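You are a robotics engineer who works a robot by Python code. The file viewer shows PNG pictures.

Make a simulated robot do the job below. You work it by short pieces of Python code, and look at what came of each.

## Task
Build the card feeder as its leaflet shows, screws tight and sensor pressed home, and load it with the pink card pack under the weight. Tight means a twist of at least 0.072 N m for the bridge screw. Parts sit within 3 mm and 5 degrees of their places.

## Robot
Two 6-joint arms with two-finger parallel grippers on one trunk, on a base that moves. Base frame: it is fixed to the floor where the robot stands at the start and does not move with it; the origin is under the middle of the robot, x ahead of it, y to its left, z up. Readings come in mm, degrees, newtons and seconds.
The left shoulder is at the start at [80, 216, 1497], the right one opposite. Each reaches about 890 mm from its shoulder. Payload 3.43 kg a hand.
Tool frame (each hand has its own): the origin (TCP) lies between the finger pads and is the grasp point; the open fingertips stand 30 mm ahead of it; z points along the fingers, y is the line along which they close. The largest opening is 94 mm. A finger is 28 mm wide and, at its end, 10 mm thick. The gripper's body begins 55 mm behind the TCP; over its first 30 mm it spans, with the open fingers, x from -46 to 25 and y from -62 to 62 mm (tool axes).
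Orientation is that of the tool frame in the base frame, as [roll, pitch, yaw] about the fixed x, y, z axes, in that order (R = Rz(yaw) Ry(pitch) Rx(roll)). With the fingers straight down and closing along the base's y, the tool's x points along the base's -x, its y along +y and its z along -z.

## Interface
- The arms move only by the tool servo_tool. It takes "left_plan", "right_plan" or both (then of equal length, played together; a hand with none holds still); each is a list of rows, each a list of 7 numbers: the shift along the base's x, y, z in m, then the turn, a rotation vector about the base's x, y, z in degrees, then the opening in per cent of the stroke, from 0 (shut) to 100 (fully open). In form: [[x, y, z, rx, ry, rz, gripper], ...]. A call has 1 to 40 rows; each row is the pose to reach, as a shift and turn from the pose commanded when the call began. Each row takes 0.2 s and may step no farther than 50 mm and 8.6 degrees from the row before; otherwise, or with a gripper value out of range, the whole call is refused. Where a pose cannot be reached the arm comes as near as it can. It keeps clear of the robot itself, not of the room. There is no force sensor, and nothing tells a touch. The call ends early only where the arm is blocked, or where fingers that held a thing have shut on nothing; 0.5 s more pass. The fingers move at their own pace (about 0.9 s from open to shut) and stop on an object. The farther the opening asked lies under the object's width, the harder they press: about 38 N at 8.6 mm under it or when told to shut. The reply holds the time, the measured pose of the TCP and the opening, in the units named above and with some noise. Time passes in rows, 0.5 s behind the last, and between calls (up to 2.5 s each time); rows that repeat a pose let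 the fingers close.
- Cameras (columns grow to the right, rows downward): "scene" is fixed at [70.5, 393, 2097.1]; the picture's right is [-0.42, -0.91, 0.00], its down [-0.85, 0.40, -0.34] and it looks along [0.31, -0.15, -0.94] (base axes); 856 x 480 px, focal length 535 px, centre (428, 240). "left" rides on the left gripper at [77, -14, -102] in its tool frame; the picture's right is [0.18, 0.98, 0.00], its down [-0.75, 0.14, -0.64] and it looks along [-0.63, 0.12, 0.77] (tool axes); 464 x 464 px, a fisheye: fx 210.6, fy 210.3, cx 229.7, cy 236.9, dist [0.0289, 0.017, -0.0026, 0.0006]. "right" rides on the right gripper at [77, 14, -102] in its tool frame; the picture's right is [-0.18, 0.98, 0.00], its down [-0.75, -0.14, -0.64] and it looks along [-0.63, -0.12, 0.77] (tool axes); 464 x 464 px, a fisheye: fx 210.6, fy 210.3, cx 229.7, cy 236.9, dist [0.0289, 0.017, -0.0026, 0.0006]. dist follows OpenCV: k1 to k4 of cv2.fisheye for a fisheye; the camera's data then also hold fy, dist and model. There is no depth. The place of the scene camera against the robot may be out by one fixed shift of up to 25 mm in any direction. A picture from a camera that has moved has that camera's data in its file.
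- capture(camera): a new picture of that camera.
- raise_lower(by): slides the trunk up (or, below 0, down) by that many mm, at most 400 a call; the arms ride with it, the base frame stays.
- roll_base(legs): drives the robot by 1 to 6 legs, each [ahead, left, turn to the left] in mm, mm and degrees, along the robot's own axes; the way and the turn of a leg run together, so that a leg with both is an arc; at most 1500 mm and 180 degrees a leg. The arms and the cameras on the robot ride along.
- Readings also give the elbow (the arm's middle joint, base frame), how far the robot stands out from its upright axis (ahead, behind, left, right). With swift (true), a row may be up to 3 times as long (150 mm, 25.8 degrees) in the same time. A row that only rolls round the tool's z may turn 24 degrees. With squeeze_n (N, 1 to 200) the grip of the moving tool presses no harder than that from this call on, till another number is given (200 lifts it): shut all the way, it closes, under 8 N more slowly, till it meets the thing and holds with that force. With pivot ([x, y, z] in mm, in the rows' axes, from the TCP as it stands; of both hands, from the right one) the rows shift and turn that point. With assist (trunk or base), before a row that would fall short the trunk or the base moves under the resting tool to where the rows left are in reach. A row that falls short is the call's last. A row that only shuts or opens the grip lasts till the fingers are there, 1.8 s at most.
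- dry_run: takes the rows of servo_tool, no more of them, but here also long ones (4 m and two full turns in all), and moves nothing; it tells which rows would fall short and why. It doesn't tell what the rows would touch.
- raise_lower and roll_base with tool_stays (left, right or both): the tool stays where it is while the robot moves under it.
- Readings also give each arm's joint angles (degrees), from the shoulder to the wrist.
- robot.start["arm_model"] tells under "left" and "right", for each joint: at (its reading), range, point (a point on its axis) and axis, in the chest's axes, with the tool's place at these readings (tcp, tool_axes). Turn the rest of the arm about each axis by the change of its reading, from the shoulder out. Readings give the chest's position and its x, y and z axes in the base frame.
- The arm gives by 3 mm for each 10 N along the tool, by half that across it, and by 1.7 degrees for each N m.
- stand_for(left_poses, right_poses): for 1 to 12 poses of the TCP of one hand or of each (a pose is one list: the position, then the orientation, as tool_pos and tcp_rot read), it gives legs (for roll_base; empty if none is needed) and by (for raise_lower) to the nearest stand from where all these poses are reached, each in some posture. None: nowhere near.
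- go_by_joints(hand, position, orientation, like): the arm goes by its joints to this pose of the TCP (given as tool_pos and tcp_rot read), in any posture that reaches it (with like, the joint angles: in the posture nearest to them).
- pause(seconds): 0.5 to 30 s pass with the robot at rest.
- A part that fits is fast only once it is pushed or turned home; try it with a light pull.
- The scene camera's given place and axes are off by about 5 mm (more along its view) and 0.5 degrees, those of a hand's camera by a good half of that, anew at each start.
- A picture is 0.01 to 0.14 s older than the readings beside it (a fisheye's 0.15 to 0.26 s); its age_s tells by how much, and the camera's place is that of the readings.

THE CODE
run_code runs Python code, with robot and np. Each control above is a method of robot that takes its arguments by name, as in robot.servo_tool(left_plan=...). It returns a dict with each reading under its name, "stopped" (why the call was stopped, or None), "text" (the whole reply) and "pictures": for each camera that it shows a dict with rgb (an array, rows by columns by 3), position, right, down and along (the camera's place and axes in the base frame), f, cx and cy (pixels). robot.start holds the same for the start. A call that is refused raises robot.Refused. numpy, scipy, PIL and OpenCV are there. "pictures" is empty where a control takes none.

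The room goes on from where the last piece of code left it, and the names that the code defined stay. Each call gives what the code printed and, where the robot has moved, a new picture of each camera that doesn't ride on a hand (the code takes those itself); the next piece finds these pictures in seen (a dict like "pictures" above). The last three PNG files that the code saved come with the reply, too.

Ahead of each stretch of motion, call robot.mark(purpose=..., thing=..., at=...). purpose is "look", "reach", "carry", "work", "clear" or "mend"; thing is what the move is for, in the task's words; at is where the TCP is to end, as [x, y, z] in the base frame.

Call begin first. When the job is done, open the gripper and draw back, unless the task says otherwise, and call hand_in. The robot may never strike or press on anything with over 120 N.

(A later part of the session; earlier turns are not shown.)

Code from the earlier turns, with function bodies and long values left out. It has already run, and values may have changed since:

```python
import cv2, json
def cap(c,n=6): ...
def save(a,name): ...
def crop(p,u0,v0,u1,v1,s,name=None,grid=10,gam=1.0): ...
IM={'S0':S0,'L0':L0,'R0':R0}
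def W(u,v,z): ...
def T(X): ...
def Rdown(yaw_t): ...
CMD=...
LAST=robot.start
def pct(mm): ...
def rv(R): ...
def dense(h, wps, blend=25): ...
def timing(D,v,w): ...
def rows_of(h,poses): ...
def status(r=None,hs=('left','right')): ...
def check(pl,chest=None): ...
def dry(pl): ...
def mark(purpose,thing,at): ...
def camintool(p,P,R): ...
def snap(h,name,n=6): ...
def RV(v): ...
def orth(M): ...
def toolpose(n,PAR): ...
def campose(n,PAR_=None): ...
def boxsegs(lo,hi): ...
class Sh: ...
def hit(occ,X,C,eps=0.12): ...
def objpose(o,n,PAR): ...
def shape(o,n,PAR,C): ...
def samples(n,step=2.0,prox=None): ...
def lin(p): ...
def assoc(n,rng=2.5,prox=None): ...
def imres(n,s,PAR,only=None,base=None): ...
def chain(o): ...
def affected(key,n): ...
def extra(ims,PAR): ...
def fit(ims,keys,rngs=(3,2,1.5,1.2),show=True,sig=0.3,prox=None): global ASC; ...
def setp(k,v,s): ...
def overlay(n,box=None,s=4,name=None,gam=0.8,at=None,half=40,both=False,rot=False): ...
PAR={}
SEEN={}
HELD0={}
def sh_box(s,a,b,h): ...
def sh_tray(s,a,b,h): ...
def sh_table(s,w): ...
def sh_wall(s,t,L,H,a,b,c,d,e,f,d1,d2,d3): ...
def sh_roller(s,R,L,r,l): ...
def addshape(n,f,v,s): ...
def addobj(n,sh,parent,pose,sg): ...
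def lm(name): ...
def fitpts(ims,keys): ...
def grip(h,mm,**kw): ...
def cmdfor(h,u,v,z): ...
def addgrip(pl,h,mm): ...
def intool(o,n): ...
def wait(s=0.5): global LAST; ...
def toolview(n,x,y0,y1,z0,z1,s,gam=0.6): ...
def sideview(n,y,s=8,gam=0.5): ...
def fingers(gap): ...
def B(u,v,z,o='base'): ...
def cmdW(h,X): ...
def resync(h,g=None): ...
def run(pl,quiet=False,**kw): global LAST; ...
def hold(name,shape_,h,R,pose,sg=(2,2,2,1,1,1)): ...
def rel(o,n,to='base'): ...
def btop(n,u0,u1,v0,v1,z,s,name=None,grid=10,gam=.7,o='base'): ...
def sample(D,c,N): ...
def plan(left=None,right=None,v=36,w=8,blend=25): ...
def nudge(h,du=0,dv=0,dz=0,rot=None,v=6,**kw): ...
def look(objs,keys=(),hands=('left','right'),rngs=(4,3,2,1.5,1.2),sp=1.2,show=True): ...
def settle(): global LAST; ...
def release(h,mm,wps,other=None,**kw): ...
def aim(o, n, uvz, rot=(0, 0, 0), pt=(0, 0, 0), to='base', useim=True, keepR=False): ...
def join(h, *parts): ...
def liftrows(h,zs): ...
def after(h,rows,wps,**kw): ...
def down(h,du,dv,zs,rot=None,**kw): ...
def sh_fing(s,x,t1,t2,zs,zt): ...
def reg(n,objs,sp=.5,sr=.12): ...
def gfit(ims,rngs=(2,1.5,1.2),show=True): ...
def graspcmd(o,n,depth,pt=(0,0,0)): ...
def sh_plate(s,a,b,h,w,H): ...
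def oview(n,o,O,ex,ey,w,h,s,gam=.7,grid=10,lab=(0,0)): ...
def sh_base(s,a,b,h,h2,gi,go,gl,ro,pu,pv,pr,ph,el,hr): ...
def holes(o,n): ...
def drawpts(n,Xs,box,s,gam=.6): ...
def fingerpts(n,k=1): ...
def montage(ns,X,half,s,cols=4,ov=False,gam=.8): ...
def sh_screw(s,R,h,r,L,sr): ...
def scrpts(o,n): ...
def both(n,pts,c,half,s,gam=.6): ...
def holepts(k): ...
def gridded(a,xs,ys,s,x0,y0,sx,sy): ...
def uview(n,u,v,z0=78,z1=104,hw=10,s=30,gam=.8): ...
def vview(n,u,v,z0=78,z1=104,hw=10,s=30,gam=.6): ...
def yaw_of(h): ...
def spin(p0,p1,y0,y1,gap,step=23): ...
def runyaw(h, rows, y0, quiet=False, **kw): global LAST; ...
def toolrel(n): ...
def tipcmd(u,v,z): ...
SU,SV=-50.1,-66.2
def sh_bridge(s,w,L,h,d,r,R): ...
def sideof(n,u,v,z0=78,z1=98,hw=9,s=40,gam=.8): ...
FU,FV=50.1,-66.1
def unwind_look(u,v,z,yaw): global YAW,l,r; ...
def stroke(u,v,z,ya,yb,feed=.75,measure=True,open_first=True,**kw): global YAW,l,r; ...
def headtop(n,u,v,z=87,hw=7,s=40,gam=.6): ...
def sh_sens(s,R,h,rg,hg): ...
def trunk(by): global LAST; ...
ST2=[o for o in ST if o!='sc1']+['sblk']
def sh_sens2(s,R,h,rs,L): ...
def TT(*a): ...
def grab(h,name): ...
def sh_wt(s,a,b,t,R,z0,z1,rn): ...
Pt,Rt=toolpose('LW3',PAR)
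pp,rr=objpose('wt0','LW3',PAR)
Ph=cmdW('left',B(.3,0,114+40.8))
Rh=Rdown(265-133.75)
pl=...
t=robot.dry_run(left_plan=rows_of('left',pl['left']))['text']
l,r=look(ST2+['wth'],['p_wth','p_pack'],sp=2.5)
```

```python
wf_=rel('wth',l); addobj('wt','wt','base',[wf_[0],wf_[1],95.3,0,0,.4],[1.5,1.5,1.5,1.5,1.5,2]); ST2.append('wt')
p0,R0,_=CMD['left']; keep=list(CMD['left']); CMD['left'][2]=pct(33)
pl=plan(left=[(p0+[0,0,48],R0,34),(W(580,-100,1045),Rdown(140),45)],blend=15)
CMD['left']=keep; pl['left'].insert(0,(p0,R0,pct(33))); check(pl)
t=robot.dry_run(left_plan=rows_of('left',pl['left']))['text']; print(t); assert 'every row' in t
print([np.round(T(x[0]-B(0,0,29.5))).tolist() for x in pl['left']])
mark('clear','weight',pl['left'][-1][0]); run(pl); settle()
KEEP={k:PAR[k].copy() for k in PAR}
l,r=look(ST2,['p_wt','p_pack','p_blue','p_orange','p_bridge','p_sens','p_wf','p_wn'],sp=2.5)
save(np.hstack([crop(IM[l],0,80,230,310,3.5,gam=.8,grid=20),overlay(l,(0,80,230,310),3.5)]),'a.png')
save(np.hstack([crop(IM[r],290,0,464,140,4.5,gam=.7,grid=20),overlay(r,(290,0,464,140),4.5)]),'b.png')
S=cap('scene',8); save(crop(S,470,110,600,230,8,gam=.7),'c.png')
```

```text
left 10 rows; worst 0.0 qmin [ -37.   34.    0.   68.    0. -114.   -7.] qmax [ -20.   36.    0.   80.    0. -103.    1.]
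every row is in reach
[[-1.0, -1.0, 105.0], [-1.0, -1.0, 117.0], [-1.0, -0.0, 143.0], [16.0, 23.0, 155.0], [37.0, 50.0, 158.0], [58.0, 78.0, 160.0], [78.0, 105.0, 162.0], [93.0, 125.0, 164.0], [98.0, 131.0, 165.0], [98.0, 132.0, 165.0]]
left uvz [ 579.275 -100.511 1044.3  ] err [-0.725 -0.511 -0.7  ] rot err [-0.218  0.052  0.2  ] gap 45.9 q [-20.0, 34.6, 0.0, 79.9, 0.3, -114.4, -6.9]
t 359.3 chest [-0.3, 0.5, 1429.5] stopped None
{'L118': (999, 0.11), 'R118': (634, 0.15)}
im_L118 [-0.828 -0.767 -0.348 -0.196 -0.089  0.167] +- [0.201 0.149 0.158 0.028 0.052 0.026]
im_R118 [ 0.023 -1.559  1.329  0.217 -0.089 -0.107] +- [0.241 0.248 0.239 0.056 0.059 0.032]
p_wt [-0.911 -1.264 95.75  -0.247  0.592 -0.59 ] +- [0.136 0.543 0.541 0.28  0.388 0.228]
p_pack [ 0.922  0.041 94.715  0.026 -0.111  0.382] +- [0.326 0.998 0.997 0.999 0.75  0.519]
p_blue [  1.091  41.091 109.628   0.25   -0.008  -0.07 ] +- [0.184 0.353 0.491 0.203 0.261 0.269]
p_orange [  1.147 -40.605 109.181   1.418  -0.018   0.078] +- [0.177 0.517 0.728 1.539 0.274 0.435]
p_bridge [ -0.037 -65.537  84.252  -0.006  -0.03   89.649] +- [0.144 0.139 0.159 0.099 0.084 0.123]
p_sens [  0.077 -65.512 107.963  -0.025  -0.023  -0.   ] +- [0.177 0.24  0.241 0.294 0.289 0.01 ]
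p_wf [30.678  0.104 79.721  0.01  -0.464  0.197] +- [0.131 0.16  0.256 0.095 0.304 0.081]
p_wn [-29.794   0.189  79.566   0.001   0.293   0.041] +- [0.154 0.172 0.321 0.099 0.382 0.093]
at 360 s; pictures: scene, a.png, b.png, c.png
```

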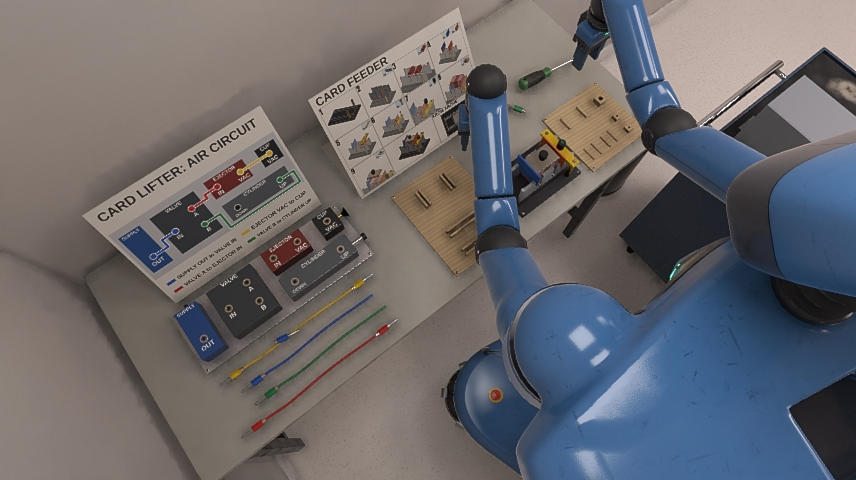

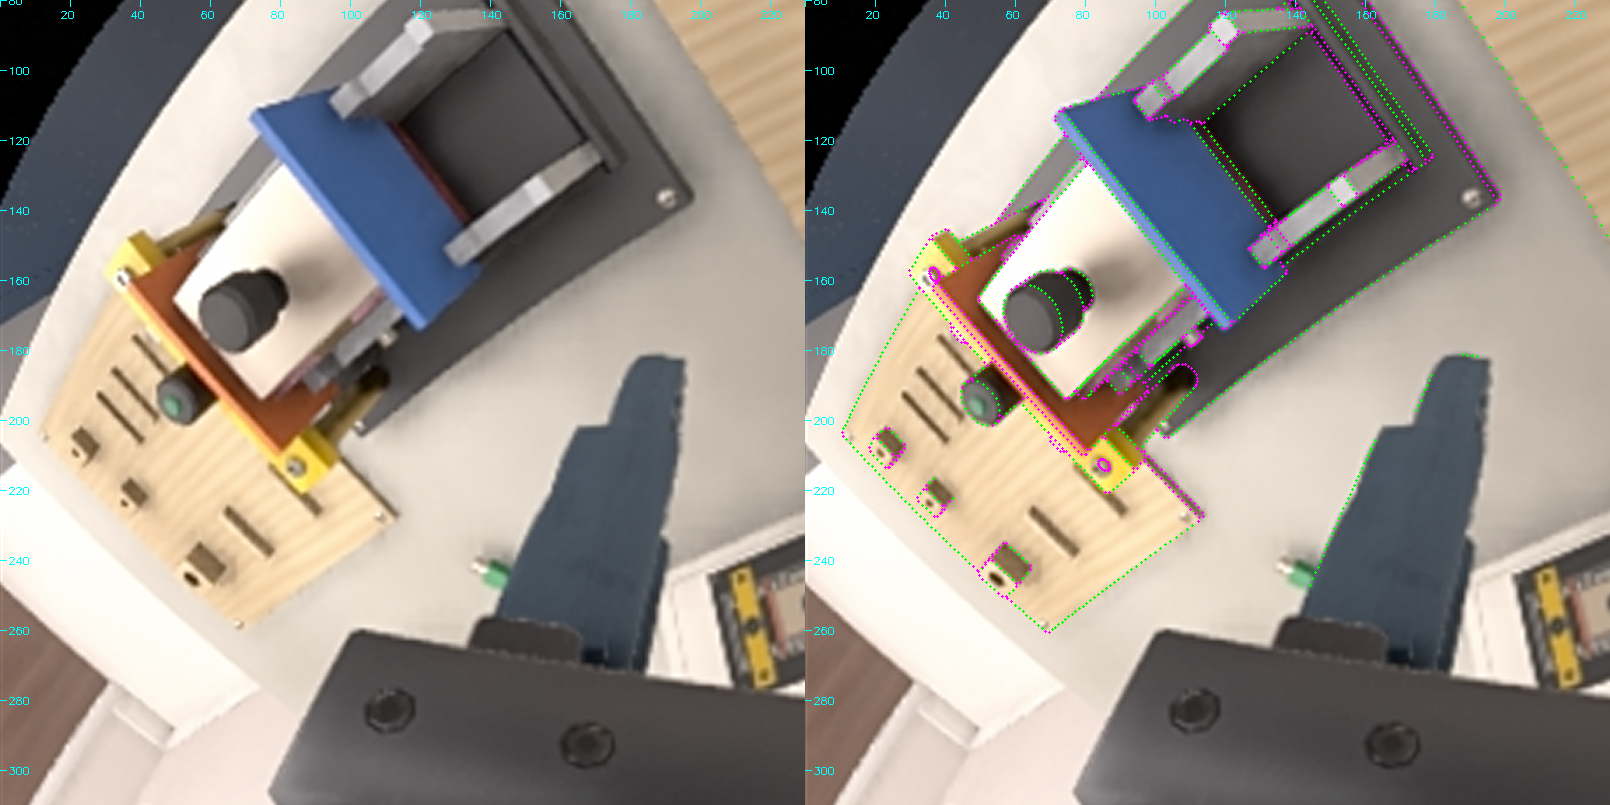

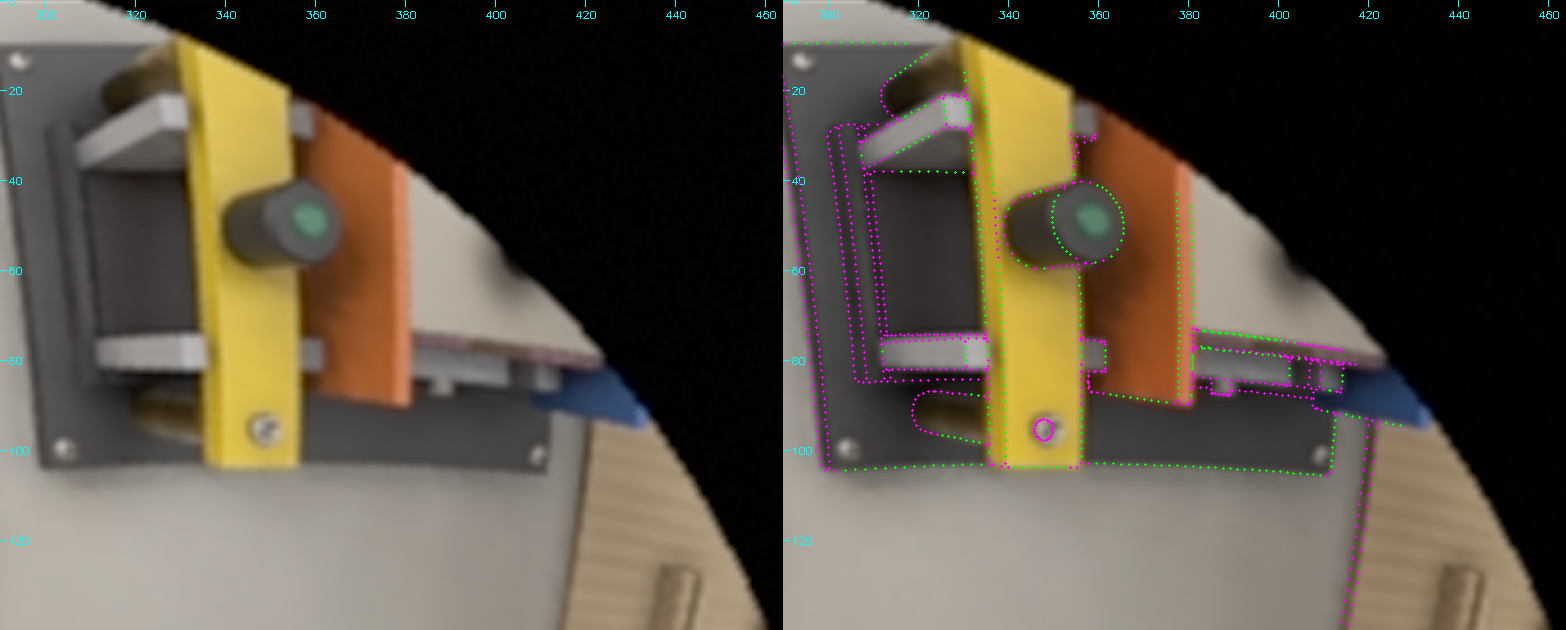

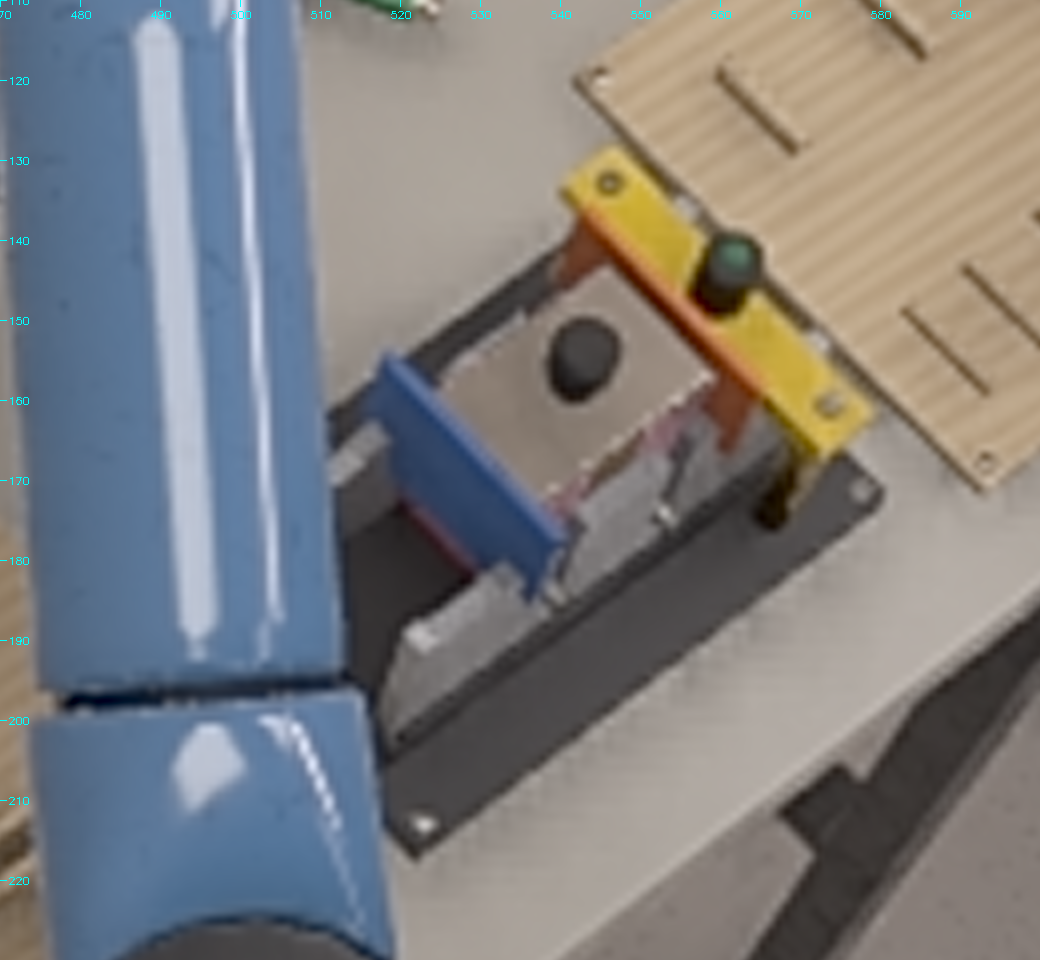

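```python
def sh_knob(s,R,z0,z1,rn,t): s.cyl([0,0,0],R,z0,z1); s.cyl([0,0,0],rn,t,z0,use=(True,None,True))
addshape('knob',sh_knob,[10.9,16.7,28.1,7,5.7],[.3,1,1,1,.01]); addobj('knob','knob','base',[0,0,95.6,0,0,0],[2,2,.4,.1,.1,.01])
SEEN[l]=[o for o in SEEN[l] if o!='wt']+['knob']; fit([l],['p_knob','s_knob'])
def sh_head(s,R,h,sr): s.cyl([0,0,0],R,-h,0); s.circ([0,0,0],sr)
a=[]
for n,(u,v) in [('R97',(SU,SV)),('R102',(SU,SV)),('R108',(SU,SV)),('L116',(SU,SV)),('L117',(SU,SV)),('R88',(FU,FV)),('R102',(FU,FV)),('R108',(FU,FV)),('L118',(FU,FV)),('R118',(FU,FV))]:
    im=headtop(n,u,v,z=88,s=20,gam=.9); cv2.circle(im,(140,140),78,(255,0,255),1); cv2.putText(im,n,(100,270),0,.6,(255,255,255),1); a.append(im)
save(np.vstack([np.hstack(a[:5]),np.hstack(a[5:])]),'a.png')
S0=robot.start['pictures']['scene']['rgb'].astype(np.float32)
save(np.vstack([S0,S['rgb']]),'b.png')
save(overlay(l,(30,120,130,220),8),'c.png')
```

```text
{'L118': (968, 0.11)}
p_knob [-0.623 -1.332 95.649 -0.001 -0.004  0.   ] +- [0.199 0.595 0.392 0.1   0.1   0.01 ]
s_knob [10.867 16.587 28.089  7.278  5.7  ] +- [0.14  0.64  0.519 0.43  0.01 ]
at 360 s; pictures: a.png, b.png, c.png
```

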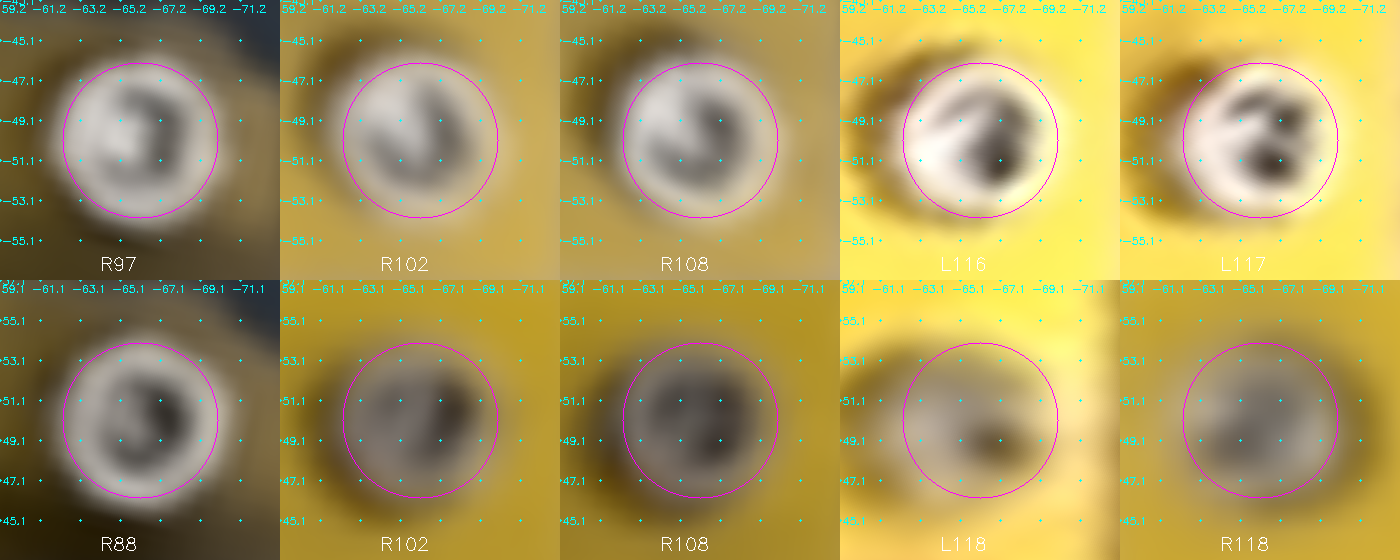

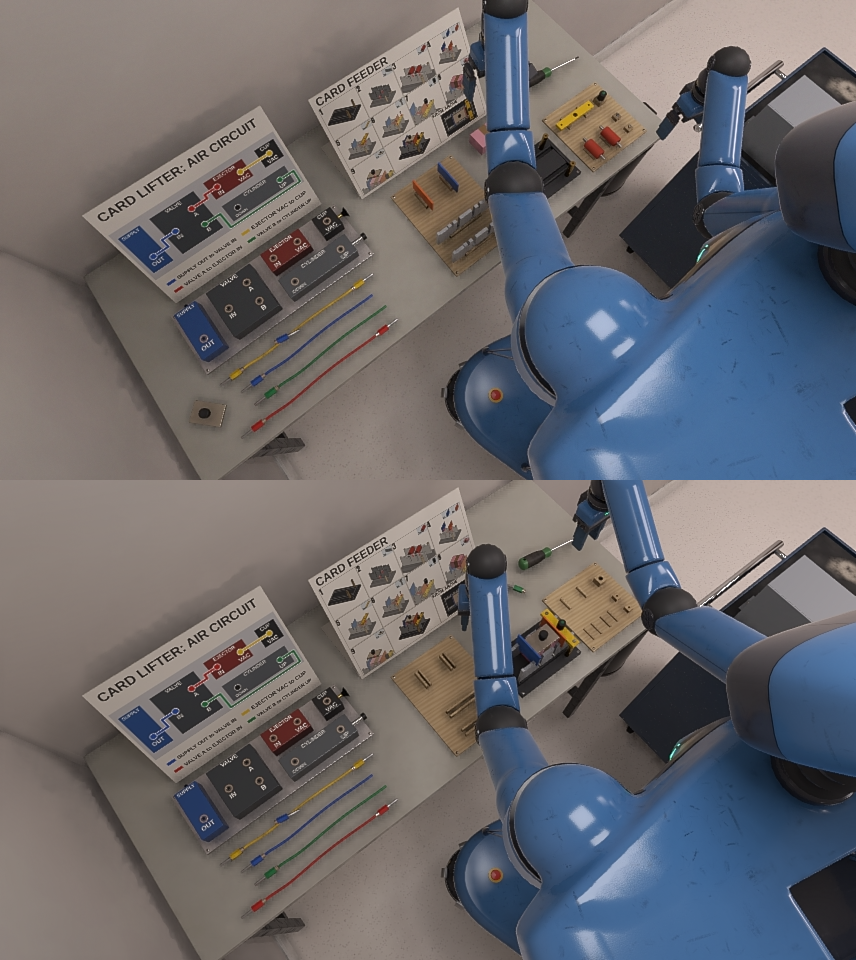

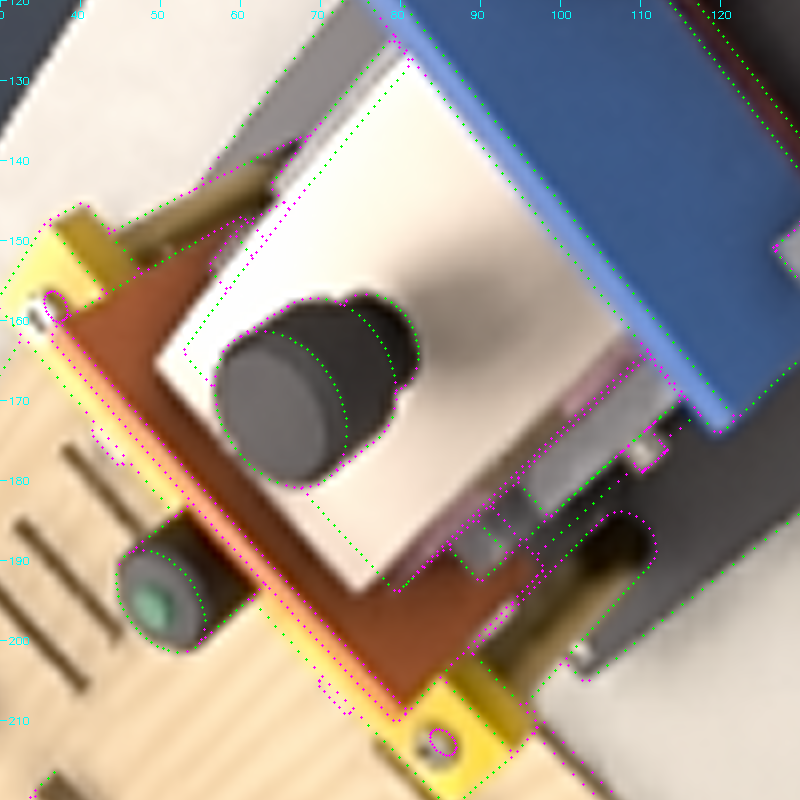

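Request:
hand_in()

```text
Handed in.
```

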